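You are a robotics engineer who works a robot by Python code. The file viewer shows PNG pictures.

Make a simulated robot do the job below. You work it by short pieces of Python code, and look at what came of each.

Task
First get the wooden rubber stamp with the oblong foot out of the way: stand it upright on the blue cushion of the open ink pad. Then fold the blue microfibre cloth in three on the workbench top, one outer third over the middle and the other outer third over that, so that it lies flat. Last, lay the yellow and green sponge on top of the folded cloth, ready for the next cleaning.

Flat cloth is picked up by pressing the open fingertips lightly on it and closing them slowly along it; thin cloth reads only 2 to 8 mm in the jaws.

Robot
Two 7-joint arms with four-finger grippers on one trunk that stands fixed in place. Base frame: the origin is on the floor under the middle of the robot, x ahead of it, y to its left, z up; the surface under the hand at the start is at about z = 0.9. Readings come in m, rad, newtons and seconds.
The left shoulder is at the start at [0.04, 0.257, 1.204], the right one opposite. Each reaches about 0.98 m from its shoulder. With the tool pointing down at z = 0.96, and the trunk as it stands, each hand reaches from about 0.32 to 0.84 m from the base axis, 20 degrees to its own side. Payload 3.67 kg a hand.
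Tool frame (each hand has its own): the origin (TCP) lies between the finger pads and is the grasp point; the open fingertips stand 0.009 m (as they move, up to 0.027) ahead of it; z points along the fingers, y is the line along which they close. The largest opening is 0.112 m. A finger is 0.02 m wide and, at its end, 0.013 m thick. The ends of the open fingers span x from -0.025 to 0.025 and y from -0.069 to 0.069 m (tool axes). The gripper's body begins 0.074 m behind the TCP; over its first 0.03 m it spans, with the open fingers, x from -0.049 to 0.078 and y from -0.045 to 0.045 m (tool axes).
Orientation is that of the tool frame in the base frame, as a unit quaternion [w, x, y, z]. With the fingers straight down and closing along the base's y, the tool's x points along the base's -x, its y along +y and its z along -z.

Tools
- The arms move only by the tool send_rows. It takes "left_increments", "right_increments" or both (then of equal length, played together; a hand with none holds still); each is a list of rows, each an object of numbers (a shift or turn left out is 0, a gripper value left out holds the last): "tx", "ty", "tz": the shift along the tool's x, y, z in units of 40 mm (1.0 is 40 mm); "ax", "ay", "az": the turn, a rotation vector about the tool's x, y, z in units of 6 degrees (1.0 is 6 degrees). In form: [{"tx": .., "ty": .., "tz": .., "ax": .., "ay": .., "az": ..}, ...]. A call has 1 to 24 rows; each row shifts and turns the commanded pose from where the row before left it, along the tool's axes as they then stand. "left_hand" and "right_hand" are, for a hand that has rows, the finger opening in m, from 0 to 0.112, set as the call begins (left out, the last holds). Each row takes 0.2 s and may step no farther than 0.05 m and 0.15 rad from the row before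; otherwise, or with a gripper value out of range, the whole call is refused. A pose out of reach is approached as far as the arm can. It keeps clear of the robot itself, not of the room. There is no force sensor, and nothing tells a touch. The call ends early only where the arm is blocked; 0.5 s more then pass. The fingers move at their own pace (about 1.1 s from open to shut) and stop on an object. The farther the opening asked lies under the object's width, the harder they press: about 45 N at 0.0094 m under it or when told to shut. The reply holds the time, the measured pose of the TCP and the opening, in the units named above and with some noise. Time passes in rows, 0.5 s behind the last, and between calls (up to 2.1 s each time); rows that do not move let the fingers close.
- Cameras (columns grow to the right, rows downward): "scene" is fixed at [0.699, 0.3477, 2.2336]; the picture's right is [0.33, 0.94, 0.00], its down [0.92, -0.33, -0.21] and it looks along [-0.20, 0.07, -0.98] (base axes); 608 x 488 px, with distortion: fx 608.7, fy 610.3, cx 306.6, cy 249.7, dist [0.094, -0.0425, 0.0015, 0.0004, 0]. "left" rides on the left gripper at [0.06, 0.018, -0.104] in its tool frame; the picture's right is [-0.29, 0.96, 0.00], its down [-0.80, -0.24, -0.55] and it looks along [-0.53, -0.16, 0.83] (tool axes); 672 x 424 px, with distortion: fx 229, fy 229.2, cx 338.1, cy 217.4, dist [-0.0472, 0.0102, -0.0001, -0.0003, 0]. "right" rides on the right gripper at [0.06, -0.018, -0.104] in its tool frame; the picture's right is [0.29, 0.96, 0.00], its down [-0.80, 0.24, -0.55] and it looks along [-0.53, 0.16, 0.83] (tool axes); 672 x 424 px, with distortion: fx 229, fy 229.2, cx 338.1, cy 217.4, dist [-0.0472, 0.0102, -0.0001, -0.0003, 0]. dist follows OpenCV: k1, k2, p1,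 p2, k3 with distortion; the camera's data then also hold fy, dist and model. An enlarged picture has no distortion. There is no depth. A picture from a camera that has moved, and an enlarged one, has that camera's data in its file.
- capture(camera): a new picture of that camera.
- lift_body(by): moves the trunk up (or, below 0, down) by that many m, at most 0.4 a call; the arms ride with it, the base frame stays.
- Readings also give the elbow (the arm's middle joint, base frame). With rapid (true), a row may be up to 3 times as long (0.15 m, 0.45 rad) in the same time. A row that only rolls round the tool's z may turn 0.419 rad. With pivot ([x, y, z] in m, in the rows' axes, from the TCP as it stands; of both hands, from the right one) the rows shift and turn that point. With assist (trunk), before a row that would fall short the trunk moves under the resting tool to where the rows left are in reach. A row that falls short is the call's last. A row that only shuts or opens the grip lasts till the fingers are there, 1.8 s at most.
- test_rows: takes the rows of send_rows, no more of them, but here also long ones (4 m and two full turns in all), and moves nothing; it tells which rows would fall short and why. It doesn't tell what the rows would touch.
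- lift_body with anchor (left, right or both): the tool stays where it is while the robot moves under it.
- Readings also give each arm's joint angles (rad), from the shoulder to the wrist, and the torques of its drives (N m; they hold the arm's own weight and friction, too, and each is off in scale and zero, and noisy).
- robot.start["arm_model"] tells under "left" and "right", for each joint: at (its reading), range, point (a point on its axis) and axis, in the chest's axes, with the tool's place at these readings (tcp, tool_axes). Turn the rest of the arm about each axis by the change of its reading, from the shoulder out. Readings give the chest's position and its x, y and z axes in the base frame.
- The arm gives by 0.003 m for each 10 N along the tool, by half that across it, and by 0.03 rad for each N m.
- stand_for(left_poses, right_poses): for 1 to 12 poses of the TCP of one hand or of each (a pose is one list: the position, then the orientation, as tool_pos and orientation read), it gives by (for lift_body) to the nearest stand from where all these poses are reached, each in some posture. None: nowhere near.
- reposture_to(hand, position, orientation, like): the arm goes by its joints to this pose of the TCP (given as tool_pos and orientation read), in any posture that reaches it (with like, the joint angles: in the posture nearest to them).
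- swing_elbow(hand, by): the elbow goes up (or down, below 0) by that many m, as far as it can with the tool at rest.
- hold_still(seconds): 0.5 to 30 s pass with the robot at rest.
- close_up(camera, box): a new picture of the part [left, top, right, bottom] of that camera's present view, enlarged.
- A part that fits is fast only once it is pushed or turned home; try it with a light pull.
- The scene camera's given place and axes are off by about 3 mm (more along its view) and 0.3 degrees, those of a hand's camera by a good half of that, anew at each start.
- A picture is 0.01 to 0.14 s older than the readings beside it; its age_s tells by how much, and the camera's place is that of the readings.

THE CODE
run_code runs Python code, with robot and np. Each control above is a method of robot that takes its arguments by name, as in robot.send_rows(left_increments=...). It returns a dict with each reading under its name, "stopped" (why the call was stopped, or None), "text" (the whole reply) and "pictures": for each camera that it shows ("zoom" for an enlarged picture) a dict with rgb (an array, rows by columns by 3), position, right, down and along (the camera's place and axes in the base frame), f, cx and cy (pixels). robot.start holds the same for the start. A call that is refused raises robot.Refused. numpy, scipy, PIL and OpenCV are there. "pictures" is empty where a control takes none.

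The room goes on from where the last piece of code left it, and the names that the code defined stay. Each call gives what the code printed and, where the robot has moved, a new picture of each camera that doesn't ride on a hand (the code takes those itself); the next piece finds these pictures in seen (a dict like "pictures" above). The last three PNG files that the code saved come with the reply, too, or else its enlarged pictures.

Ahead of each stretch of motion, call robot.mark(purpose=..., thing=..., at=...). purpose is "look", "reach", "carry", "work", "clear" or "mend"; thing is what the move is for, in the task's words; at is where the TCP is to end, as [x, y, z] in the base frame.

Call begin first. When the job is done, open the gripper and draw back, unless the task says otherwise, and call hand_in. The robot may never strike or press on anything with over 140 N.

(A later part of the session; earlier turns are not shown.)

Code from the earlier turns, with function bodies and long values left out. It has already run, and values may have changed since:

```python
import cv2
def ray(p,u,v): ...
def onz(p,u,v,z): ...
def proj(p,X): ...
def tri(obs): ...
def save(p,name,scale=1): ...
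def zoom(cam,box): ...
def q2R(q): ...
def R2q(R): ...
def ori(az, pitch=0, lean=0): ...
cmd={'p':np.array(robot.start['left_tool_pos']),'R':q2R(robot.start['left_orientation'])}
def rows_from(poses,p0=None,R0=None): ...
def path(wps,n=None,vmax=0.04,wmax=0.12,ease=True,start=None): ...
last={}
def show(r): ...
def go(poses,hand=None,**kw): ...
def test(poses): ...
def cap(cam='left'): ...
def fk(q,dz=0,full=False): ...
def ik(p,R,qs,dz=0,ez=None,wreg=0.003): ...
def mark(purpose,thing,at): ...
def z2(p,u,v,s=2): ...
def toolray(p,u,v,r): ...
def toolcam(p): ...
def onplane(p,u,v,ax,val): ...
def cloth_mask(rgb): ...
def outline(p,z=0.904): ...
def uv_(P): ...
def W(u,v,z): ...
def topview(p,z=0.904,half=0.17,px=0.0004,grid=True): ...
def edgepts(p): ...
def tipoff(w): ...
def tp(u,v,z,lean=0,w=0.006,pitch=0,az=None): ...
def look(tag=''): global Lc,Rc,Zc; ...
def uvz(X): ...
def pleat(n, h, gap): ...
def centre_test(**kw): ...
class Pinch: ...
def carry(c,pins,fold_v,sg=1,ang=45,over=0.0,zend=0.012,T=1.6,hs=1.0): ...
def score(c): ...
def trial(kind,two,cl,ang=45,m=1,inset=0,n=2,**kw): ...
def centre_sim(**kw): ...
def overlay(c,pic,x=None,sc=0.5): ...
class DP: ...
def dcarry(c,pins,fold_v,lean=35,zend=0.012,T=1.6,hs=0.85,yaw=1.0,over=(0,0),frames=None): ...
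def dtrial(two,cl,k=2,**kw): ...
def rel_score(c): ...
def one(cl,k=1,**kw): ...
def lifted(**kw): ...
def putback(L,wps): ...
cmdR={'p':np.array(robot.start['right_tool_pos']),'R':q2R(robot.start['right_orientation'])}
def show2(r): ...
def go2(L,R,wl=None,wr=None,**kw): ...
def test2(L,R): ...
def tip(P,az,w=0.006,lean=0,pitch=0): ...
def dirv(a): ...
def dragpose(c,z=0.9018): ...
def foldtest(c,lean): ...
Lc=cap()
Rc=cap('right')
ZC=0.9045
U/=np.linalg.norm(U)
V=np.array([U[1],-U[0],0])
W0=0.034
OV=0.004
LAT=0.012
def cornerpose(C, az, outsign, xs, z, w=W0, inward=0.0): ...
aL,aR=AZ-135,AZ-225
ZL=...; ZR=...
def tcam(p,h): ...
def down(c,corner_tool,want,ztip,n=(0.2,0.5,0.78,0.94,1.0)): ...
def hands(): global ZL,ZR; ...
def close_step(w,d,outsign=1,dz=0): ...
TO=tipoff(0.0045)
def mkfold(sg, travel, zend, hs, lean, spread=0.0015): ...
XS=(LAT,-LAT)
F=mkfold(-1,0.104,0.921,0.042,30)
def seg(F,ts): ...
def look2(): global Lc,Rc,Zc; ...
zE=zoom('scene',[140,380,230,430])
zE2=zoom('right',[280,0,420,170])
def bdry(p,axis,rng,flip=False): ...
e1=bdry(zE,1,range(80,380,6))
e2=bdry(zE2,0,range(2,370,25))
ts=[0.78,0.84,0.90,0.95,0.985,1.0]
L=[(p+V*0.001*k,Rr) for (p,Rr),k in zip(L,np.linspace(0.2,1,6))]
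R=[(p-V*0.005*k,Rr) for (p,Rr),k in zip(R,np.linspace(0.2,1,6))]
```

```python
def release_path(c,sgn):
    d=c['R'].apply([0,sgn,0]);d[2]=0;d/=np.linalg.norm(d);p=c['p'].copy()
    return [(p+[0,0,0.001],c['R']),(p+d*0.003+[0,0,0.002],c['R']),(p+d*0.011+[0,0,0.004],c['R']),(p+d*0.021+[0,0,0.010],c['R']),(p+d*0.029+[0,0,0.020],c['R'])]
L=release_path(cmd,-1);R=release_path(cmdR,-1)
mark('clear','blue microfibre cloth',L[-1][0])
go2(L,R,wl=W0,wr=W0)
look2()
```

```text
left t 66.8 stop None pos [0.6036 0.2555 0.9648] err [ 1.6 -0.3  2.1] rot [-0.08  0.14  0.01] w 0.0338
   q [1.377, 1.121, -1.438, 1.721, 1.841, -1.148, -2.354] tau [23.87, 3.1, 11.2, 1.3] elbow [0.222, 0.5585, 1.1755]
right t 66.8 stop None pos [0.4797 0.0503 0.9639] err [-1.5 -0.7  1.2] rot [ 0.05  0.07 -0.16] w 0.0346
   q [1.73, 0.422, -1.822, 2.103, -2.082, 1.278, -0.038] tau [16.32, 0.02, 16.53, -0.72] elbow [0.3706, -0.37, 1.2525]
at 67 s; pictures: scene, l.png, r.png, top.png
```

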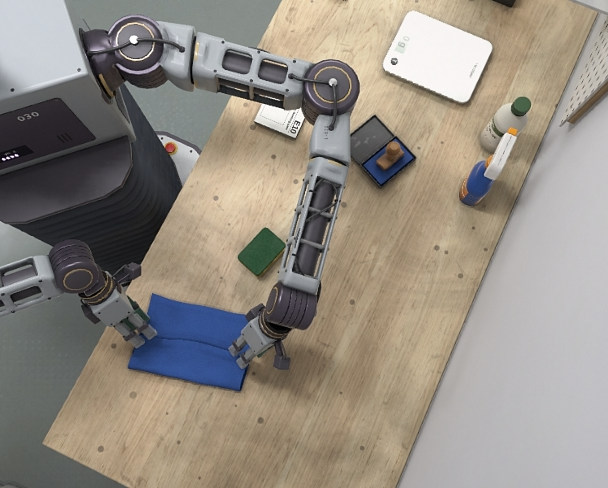

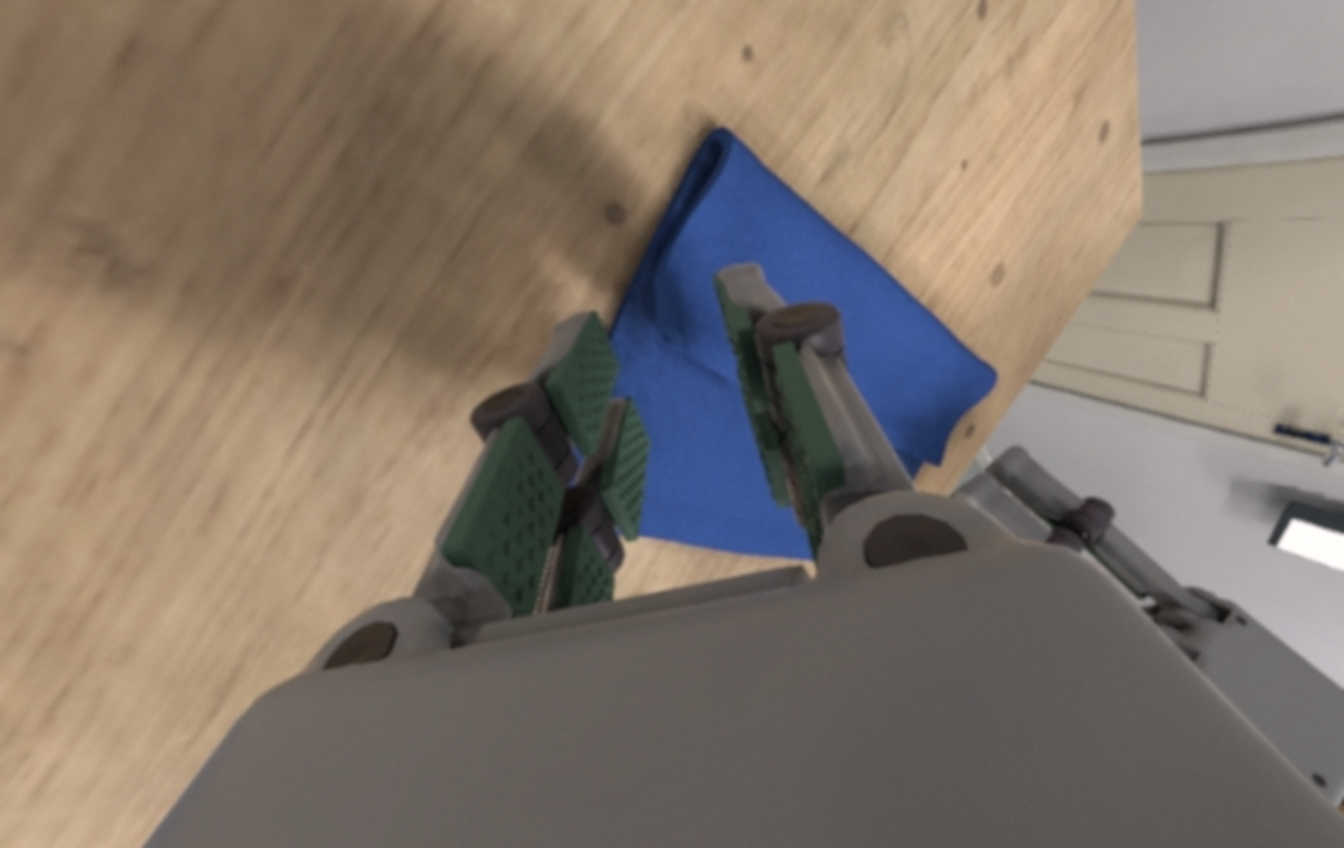

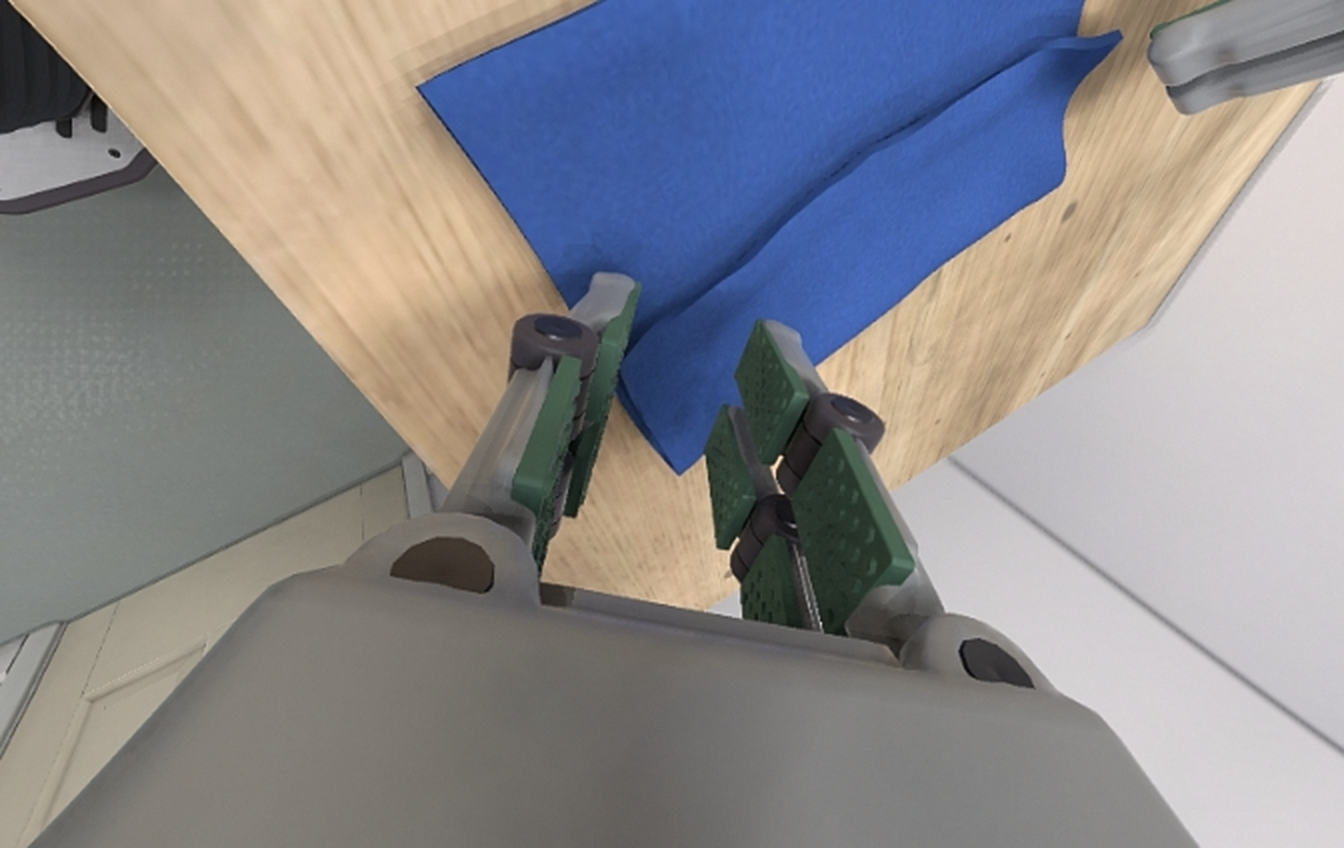

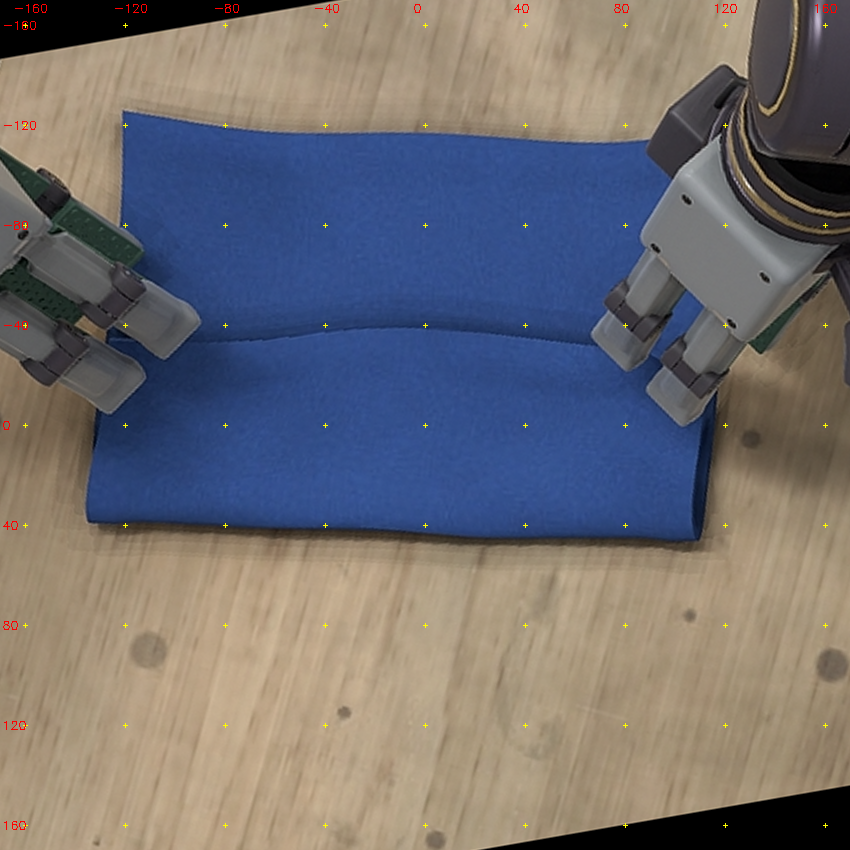

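```python
za=zoom('right',[480,0,600,80]);save(za,'z1.png',2)
zb=zoom('left',[280,100,400,200]);save(zb,'z2.png',2)
zd=zoom('left',[420,170,530,250]);save(zd,'z3.png',2)
```

```text
at 67 s; pictures: z1.png, z2.png, z3.png
```

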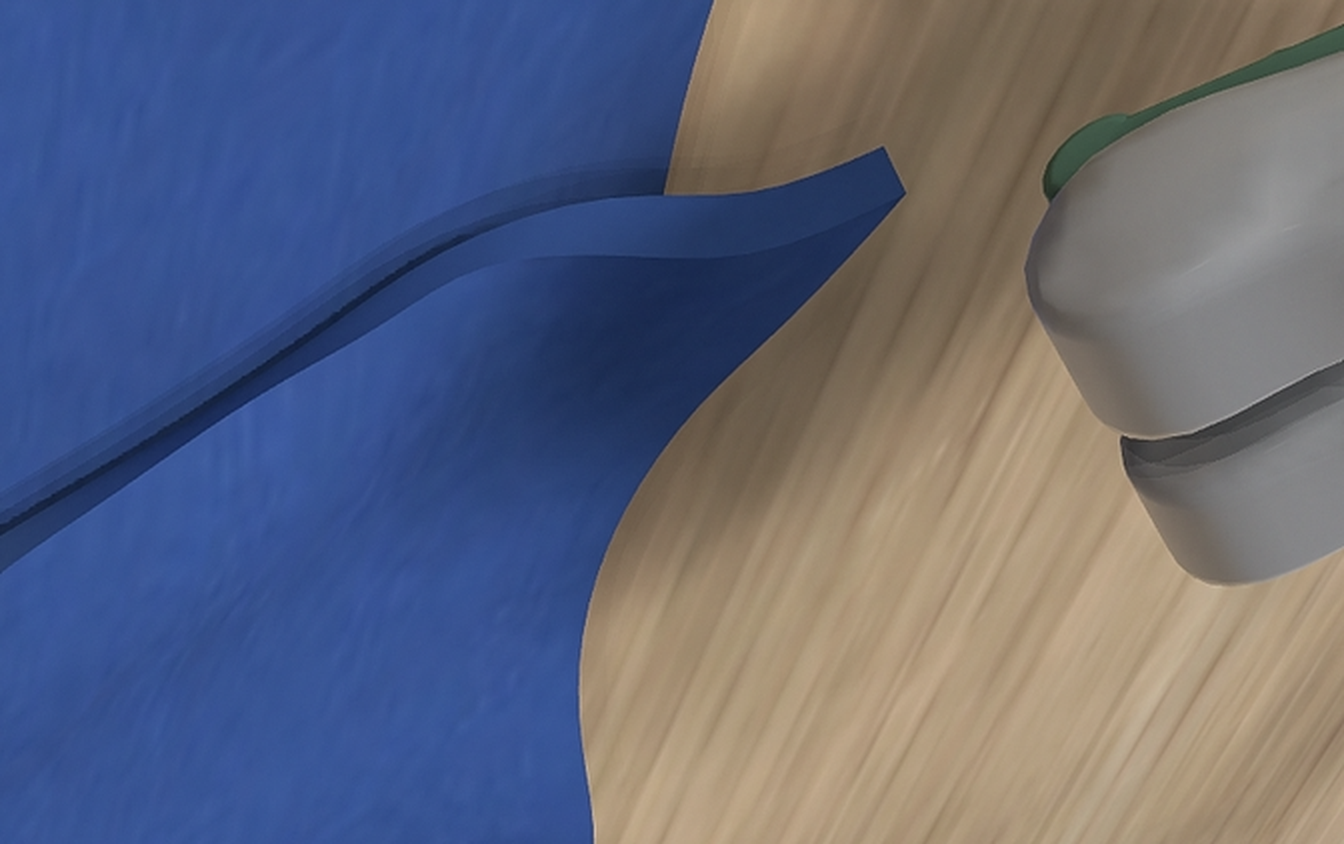

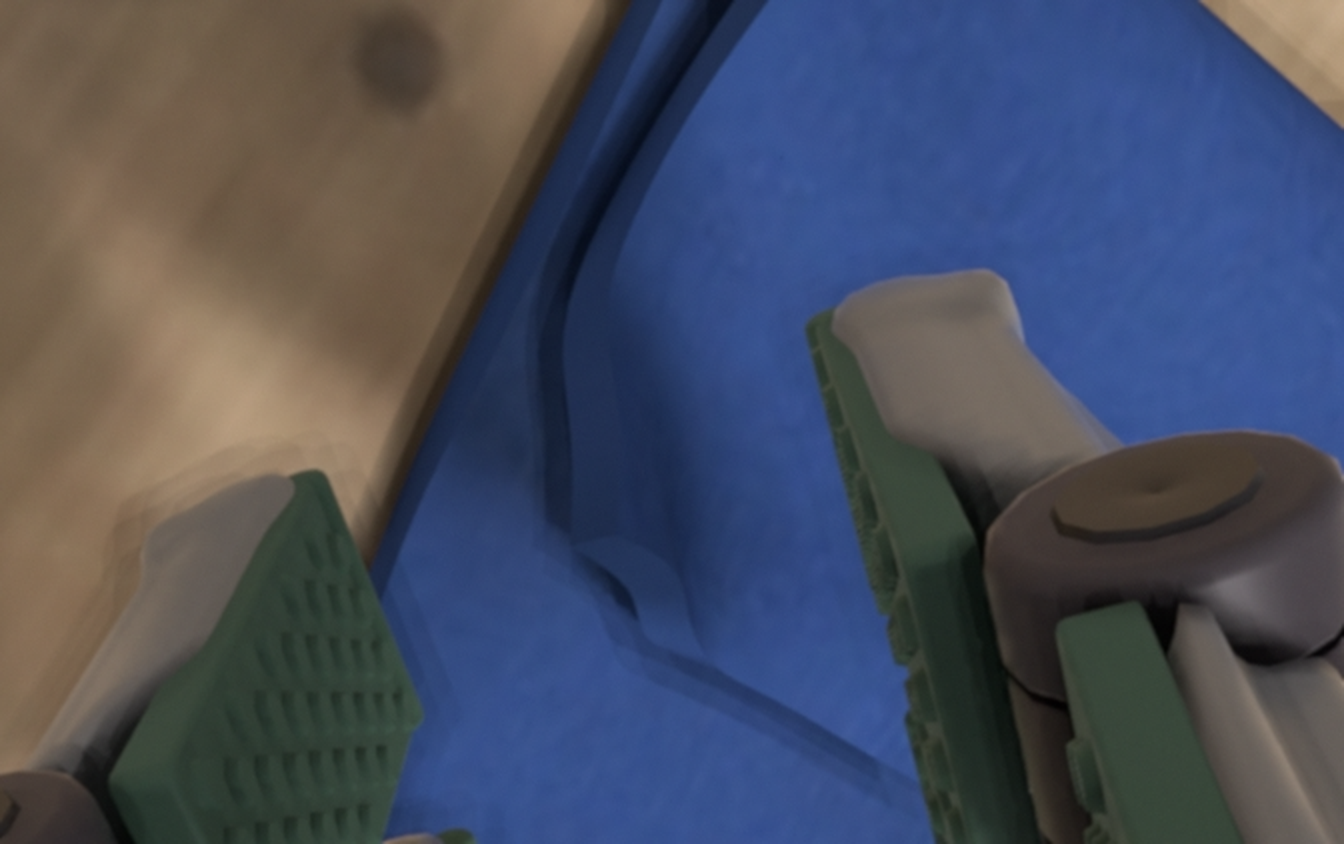

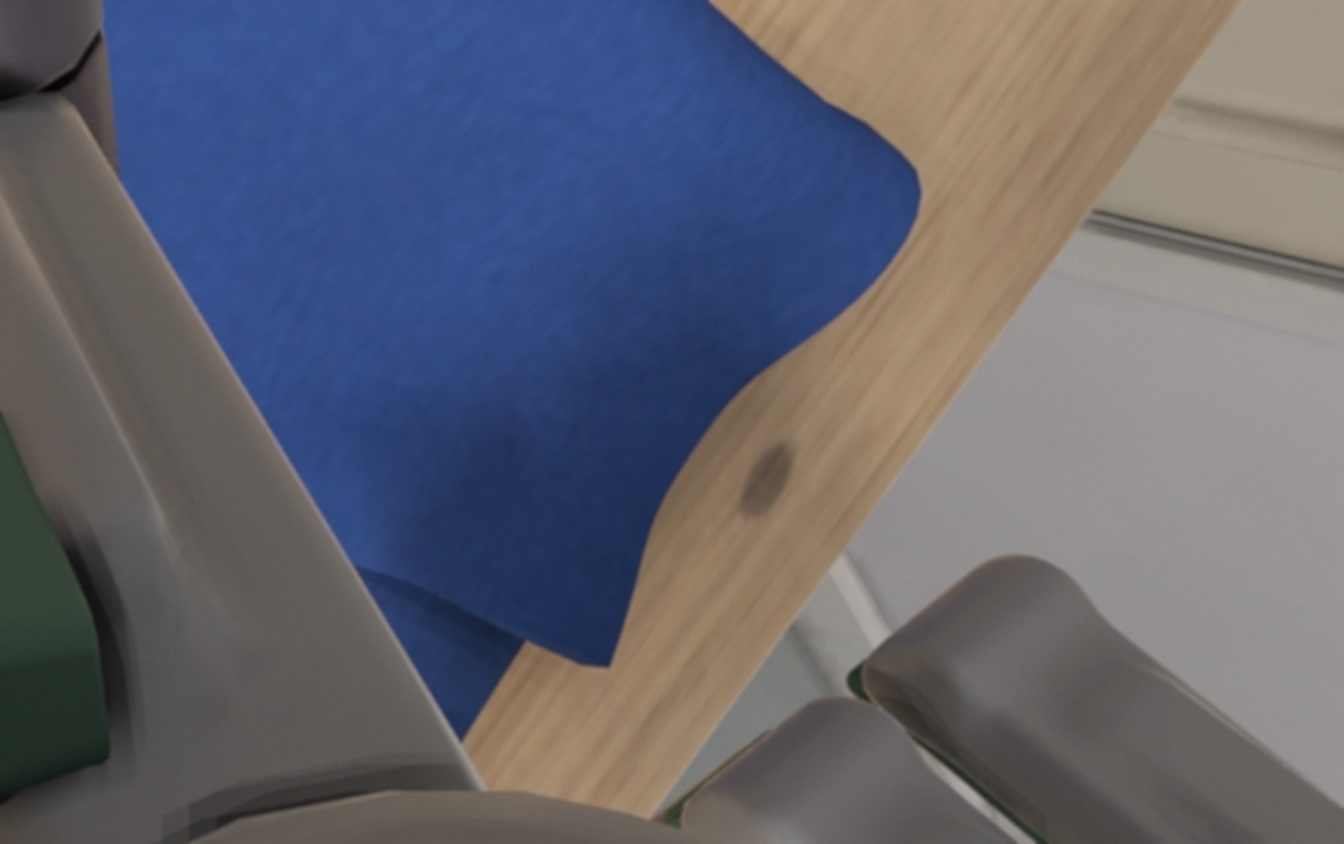

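```python
X,e=tri([z2(za,895,170),z2(zb,595,540)]);print(uvz(X),e)
robot.hold_still(seconds=2)
za2=zoom('right',[480,0,600,80]);save(za2,'z1.png',2)
zd2=zoom('left',[420,170,530,250]);save(zd2,'z3.png',2)
print('NL',uvz(onz(*z2(Rc,418,87),ZC)))
```

```text
[ 0.1094 -0.0217  0.9262] [0.00031774664127538137, 0.0003177466412753707]
NL [-0.1226 -0.1228  0.9045]
at 69 s; pictures: scene, z1.png, z3.png
```

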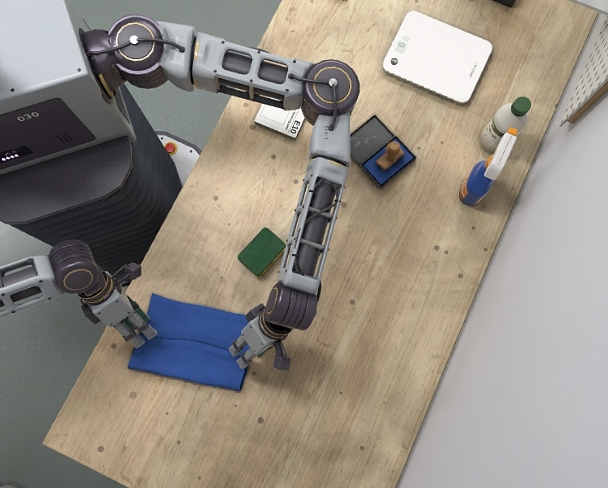

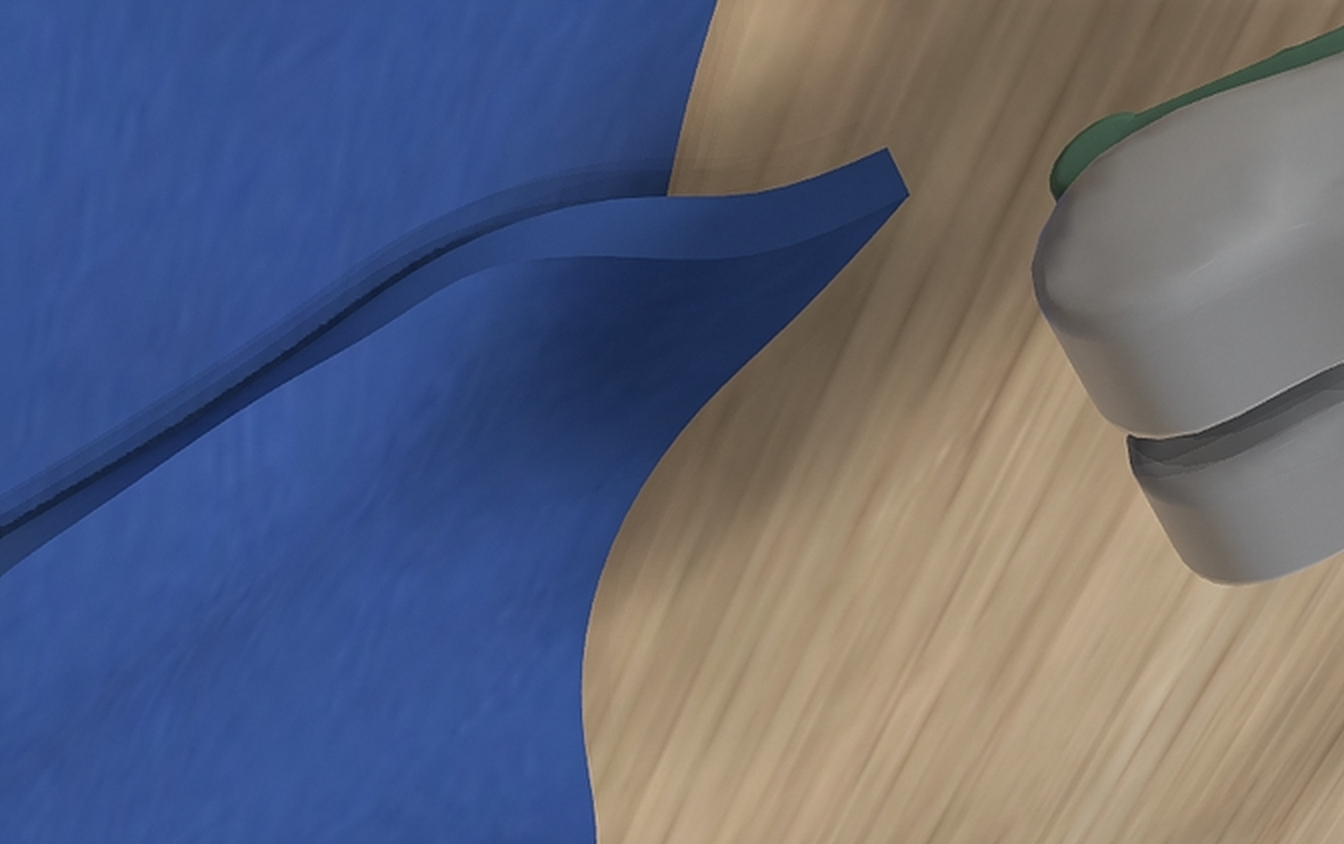

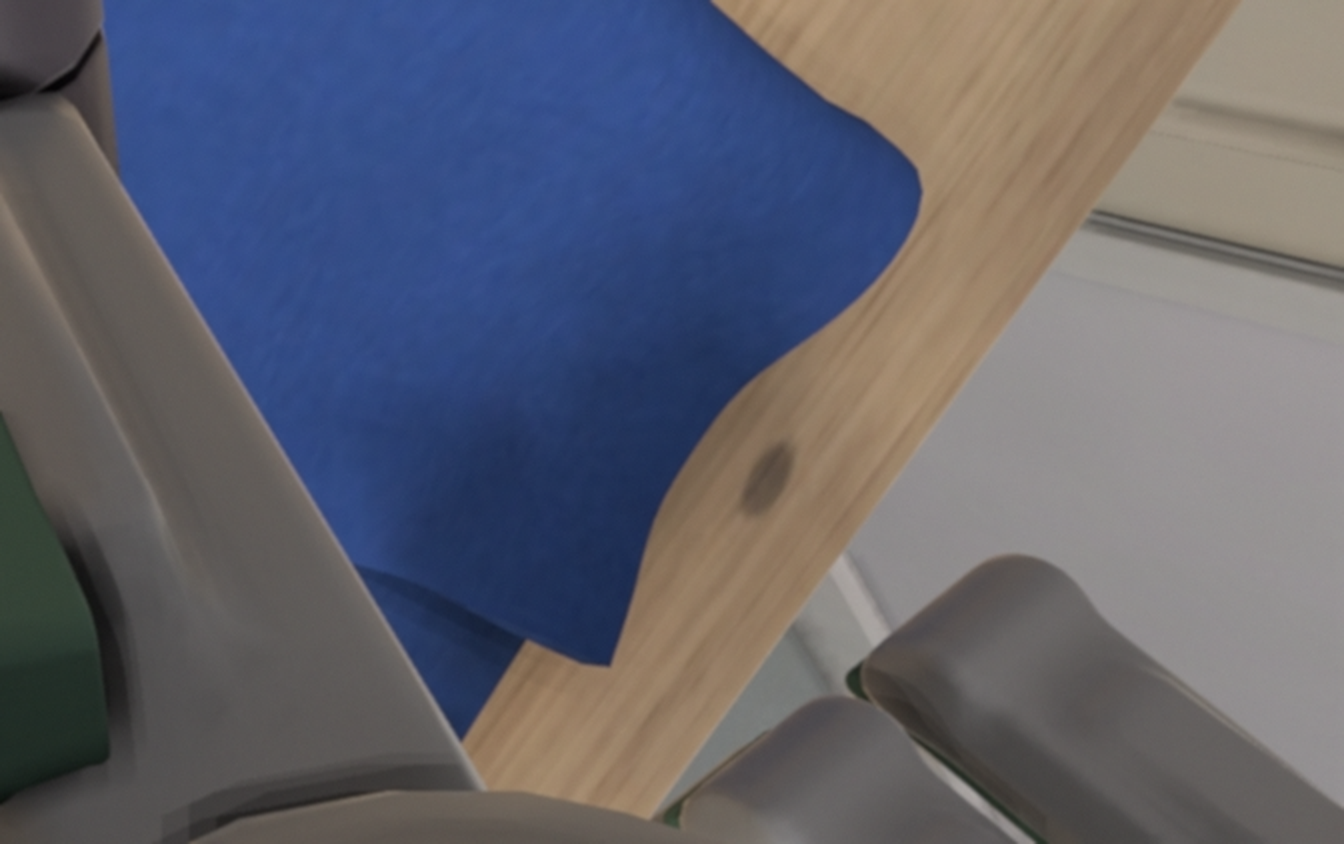

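```python
zr=zoom('right',[280,150,380,240]);save(zr,'z1.png',2)
TL=X.copy()
TR,e=tri([z2(zd2,606,664),z2(Rc,620,373)]);print(uvz(TR),e)
print('top view tip',uvz(onz(Zc,*proj(Zc,W(-0.127,-0.035,ZC))[0],TR[2])))
```

```text
[-0.1257 -0.0309  0.9168] [0.0007041764812246798, 0.0007041764812247298]
top view tip [-0.1235 -0.0347  0.9168]
at 69 s; pictures: z1.png
```

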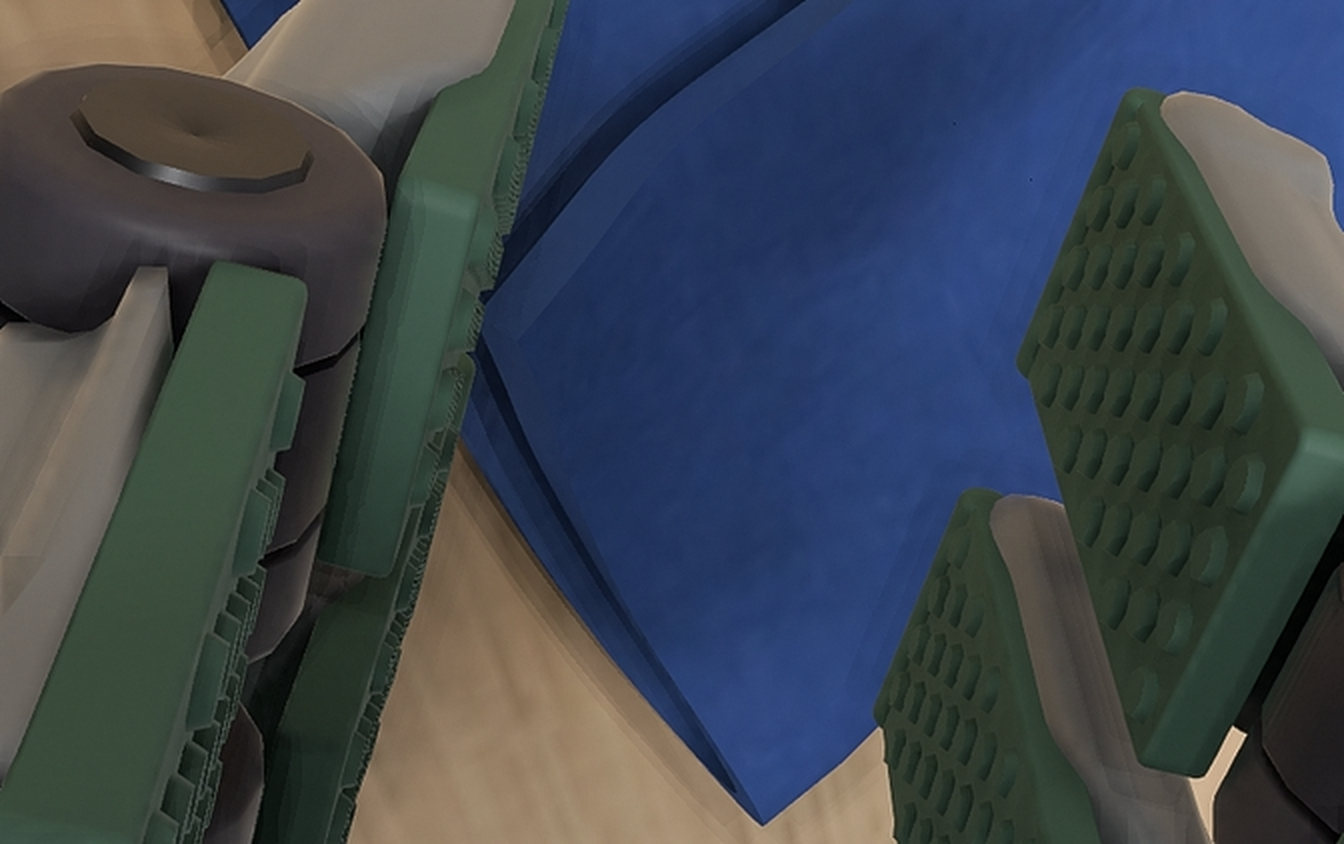

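```python
aL2,aR2=aL-90,aR+90
def padpose(P,az,lean,xs,sy,w=W0):
    R=ori(az,0,lean);return (np.array(P)-R.apply([xs,sy*w/2,tipoff(w)]),R)
dL=(U-V)/2**0.5;dR=(-U-V)/2**0.5
def at(T,d,s,z): P=T+s*d;return np.array([P[0],P[1],z])
prof=[(-0.006,0.942,23),(-0.005,0.935,16),(-0.001,0.929,9),(0.006,0.921,4),(0.012,0.912,1),(0.015,0.9048,0)]
L=[padpose(at(TL,dL,s,z),aL2,ln,0.015,1) for s,z,ln in prof]
R=[padpose(at(TR,dR,s*0.45,z),aR2,ln,-0.015,1) for s,z,ln in prof]
print([np.round(np.linalg.norm([r['tx'],r['ty'],r['tz']])*40,1) for r in rows_from(L)])
mark('work','blue microfibre cloth',L[-1][0])
go2(L,R)
offs=np.array([0.003,-0.004,0])
NL2=W(0.122,-0.118,ZC)+offs;NR2=W(-0.121,-0.1255,ZC)+offs*0.6
hL=cornerpose(NL2,aL2+1,-1,LAT,0.928);hR=cornerpose(NR2,aR2+1,-1,-LAT,0.928)
L=path([(cmd['p']+[0,0,0.02]-0.004*V,cmd['R']),hL],n=7);R=path([(cmdR['p']+[0,0,0.02]-0.004*V,cmdR['R']),hR],n=7,start=(cmdR['p'],cmdR['R']))
mark('reach','blue microfibre cloth',hL[0])
go2(L,R)
look2()
```

```text
[np.float64(7.7), np.float64(4.2), np.float64(3.5), np.float64(7.9), np.float64(9.3), np.float64(7.3)]
left t 71.2 stop None pos [0.5909 0.2654 0.9317] err [-0.6 -1.9 -0.1] rot [-0.21 -0.14  0.08] w 0.0338
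   q [1.525, 0.927, -1.62, 1.691, 1.529, -1.484, -2.1] tau [24.38, 1.55, 10.02, 0.5] elbow [0.2766, 0.5184, 1.1926]
right t 71.2 stop None pos [0.4651 0.0461 0.9331] err [ 0.7 -2.1  1.3] rot [ 0.27 -0.21 -0.22] w 0.0341
   q [1.648, 0.34, -1.754, 1.805, -1.543, 1.395, -0.386] tau [17.59, -0.2, 17.01, -0.74] elbow [0.3802, -0.3455, 1.224]
left t 73.4 stop None pos [0.5341 0.2706 0.9559] err [-0.2 -0.6  0.9] rot [-0.03  0.23  0.14] w 0.0338
   q [1.536, 1.056, -1.585, 1.904, 1.539, -1.536, -2.0] tau [23.06, 0.64, 10.47, 0.04] elbow [0.2428, 0.5446, 1.197]
right t 73.4 stop None pos [0.4311 0.105  0.957 ] err [ 1.5 -0.7  2. ] rot [ 0.09 -0.07  0.01] w 0.0347
   q [1.667, 0.194, -1.707, 1.77, -1.508, 1.435, -0.297] tau [17.18, 0.98, 17.89, -0.62] elbow [0.3873, -0.2978, 1.2333]
at 73 s; pictures: scene, l.png, r.png, top.png
```

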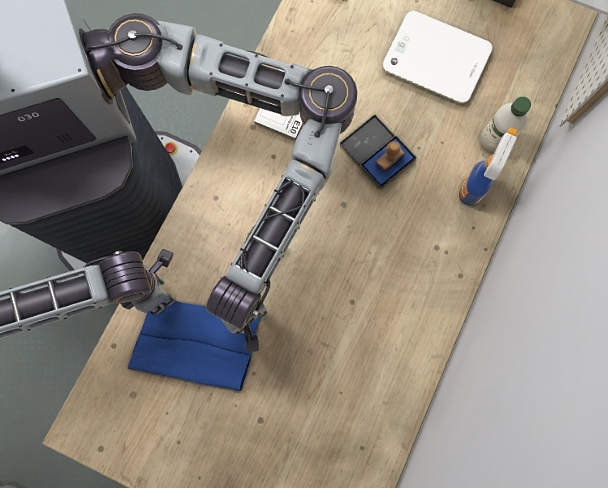

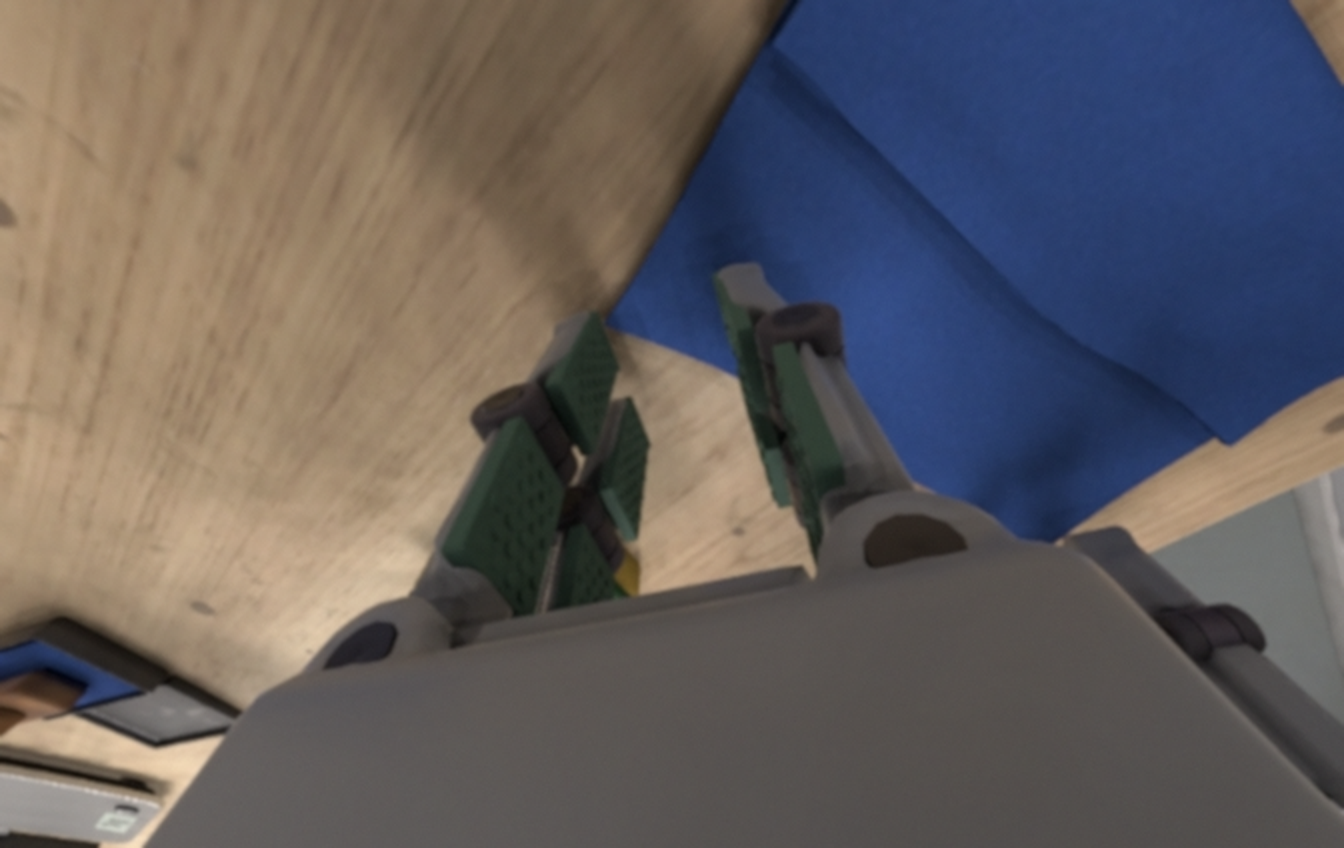

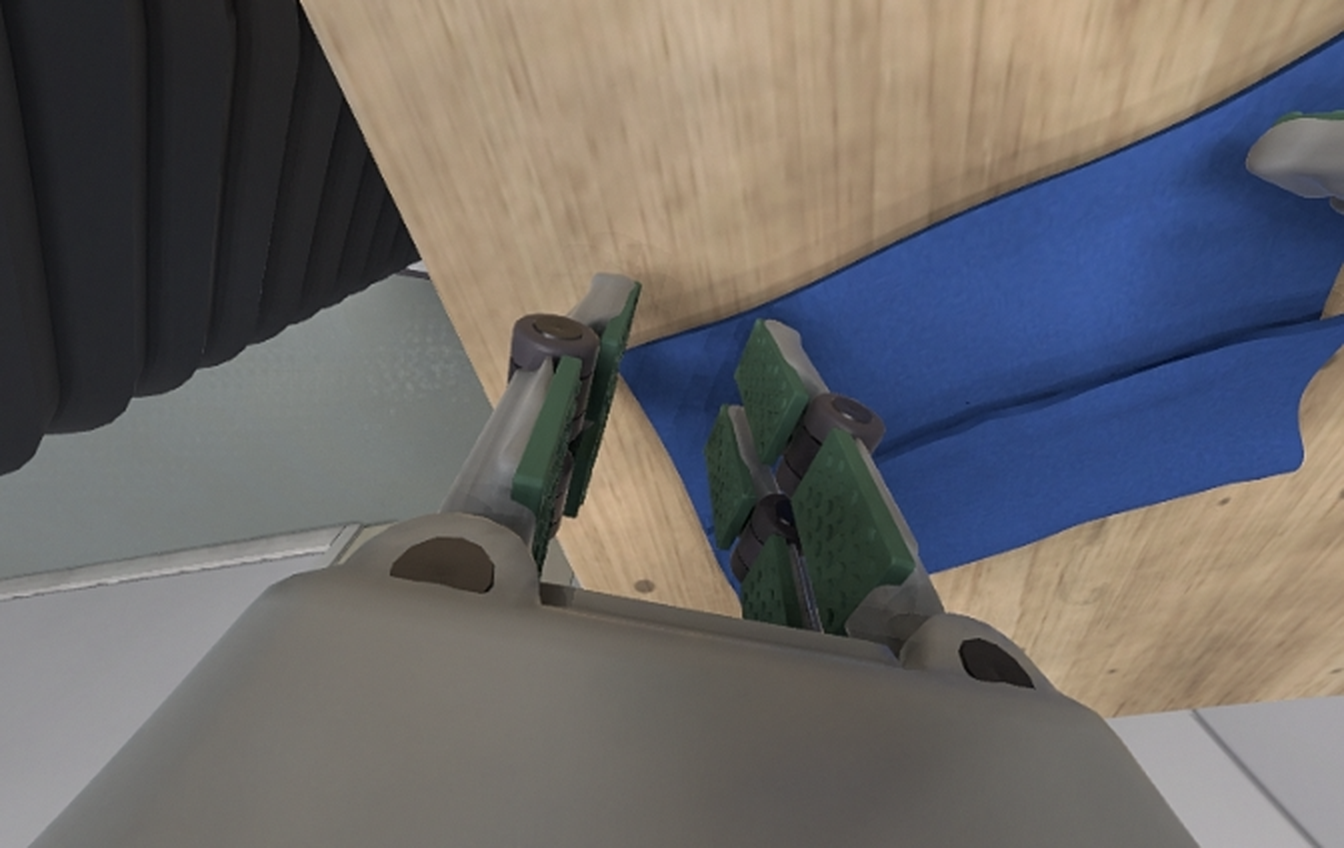

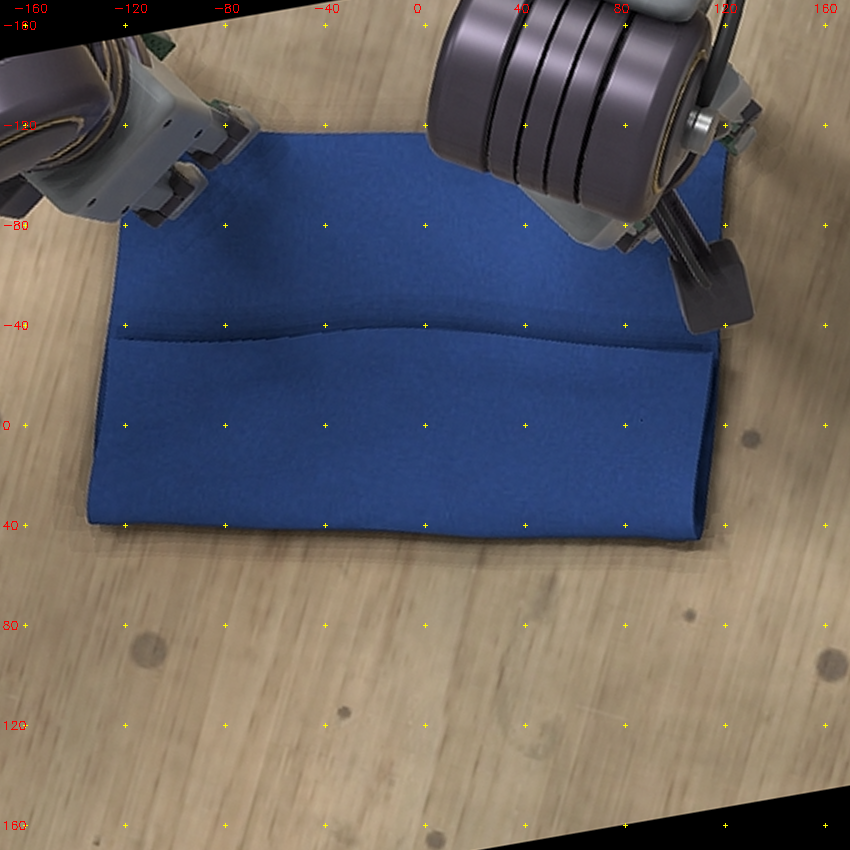

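```python
hands()
X,e=tri([z2(Lc,775,47),(Zc,*proj(Zc,W(0.115,-0.029,ZC))[0])]);print('left flap tip',uvz(X),e)
```

```text
left flap tip [ 0.1167 -0.0284  0.9292] [0.0006743398710205774, 0.0006743398710204806]
at 73 s; pictures: l.png, r.png
```

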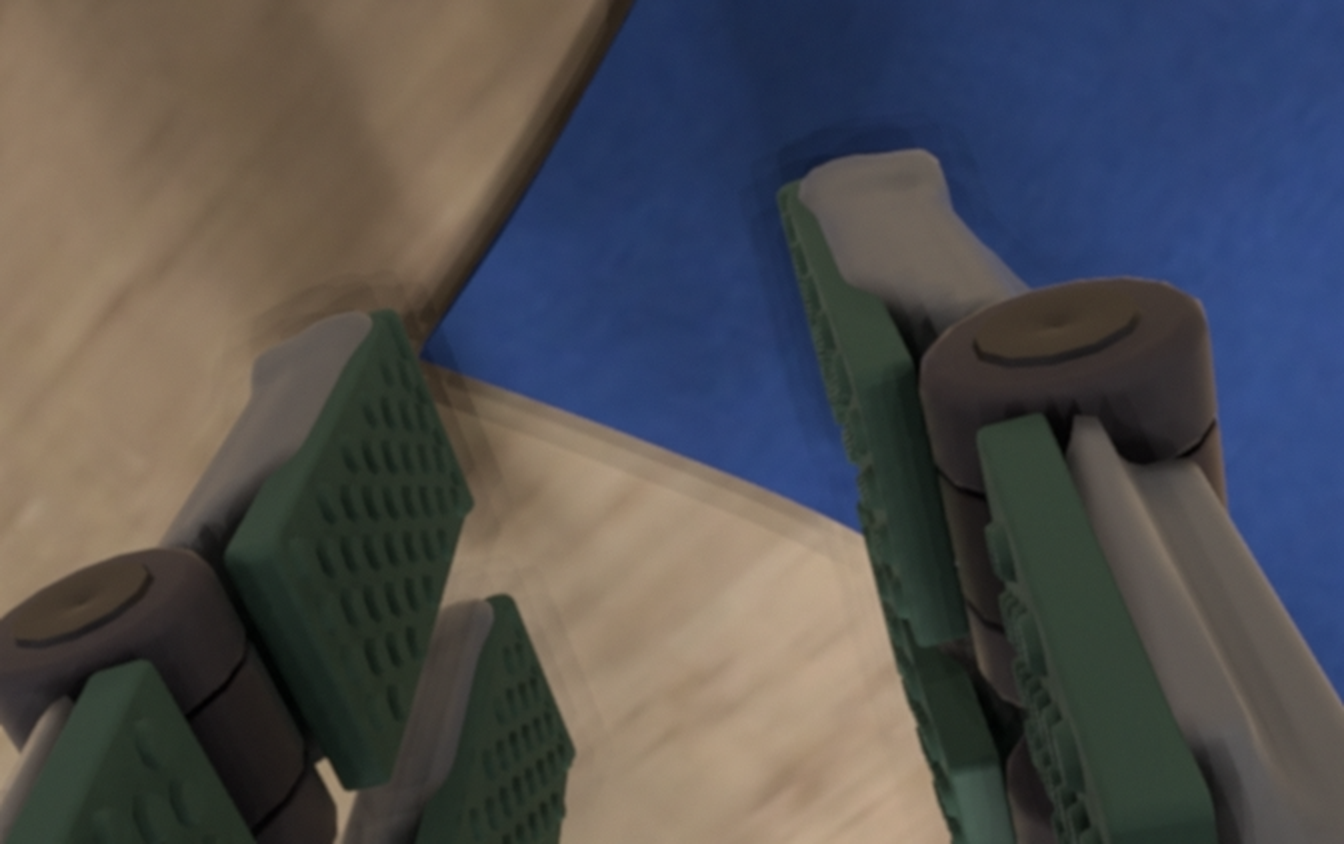

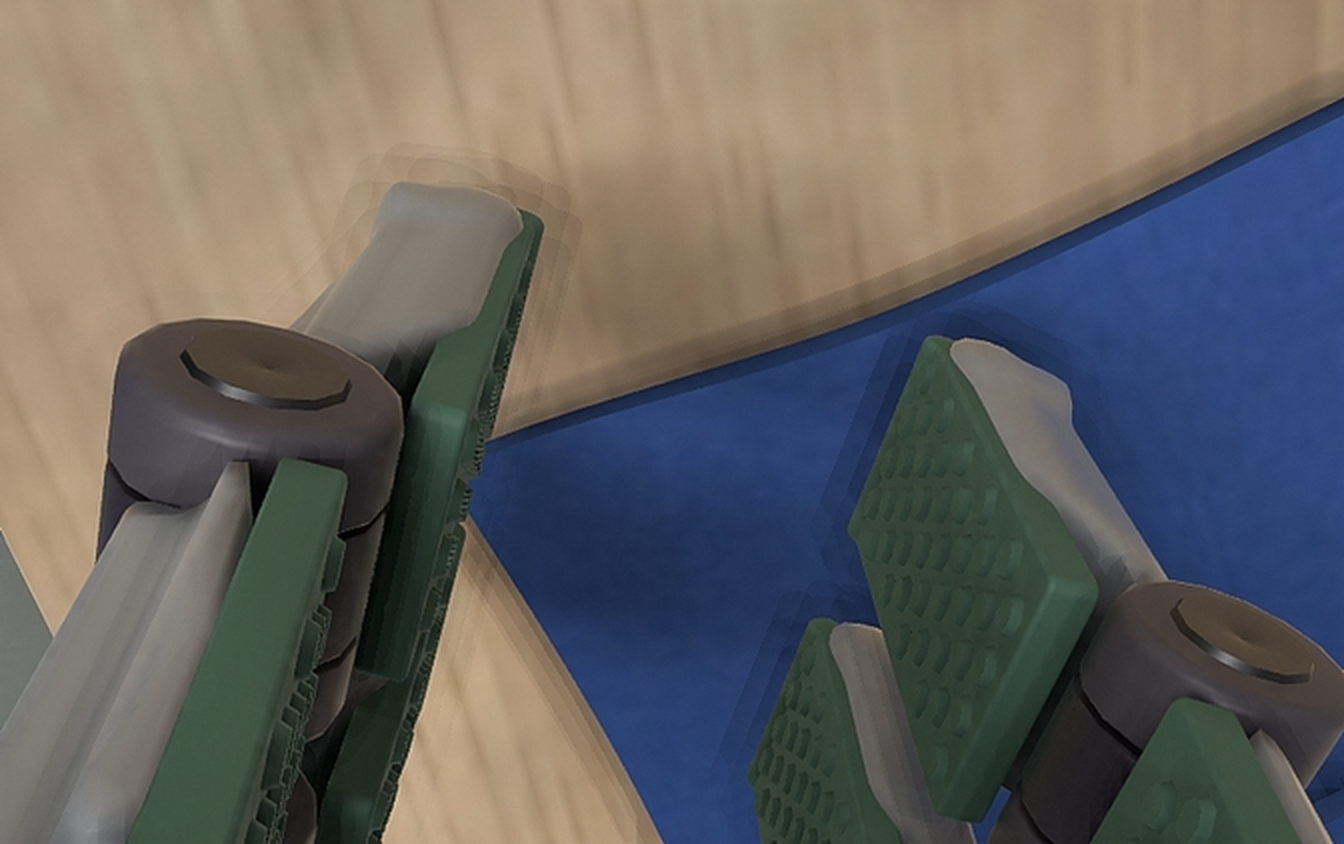

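```python
tl,tr=tcam(ZL,'left'),tcam(ZR,'right')
def bias(t,a,b,g1,g2):
    f=lambda q:onplane(*z2(t,*q),2,0.027);return np.array([(f(g1)[0]+f(g2)[0])/2,(f(a)[1]+f(b)[1])/2,0])
BL=bias(tl,(396,312),(778,195),(473,507),(510,596));BR=bias(tr,(543,218),(927,338),(849,528),(812,621))
cl_=onplane(*z2(tl,419,357),2,last['r']['left_tool_pos'][2]-ZC)-BL;cr_=onplane(*z2(tr,436,466),2,last['r']['right_tool_pos'][2]-ZC)-BR
print(BL,BR,cl_,cr_)
L=down(cmd,cl_,(LAT,-OV-W0/2),0.9013);R=down(cmdR,cr_,(-LAT,-OV-W0/2),0.9013)
mark('reach','blue microfibre cloth',L[-1][0])
go2(L,R)
hands()
```

```text
[-0.0019 -0.0012  0.    ] [-0.0006 -0.0009  0.    ] [ 0.0131 -0.0235  0.0514] [-0.0119 -0.0221  0.0525]
left t 74.6 stop None pos [0.535  0.2734 0.9301] err [ 0.4 -0.5  1.8] rot [-0.24  0.08  0.14] w 0.0338
   q [1.496, 1.058, -1.597, 1.894, 1.504, -1.491, -2.011] tau [19.42, 0.38, 8.87, 0.42] elbow [0.2399, 0.5459, 1.1864]
right t 74.6 stop None pos [0.4281 0.1045 0.9304] err [-0.4 -0.9  2.1] rot [ 0.02 -0.16  0.01] w 0.0342
   q [1.634, 0.19, -1.742, 1.768, -1.546, 1.401, -0.291] tau [16.8, 0.36, 15.97, -0.65] elbow [0.3923, -0.2937, 1.2226]
at 75 s; pictures: scene, l.png, r.png
```

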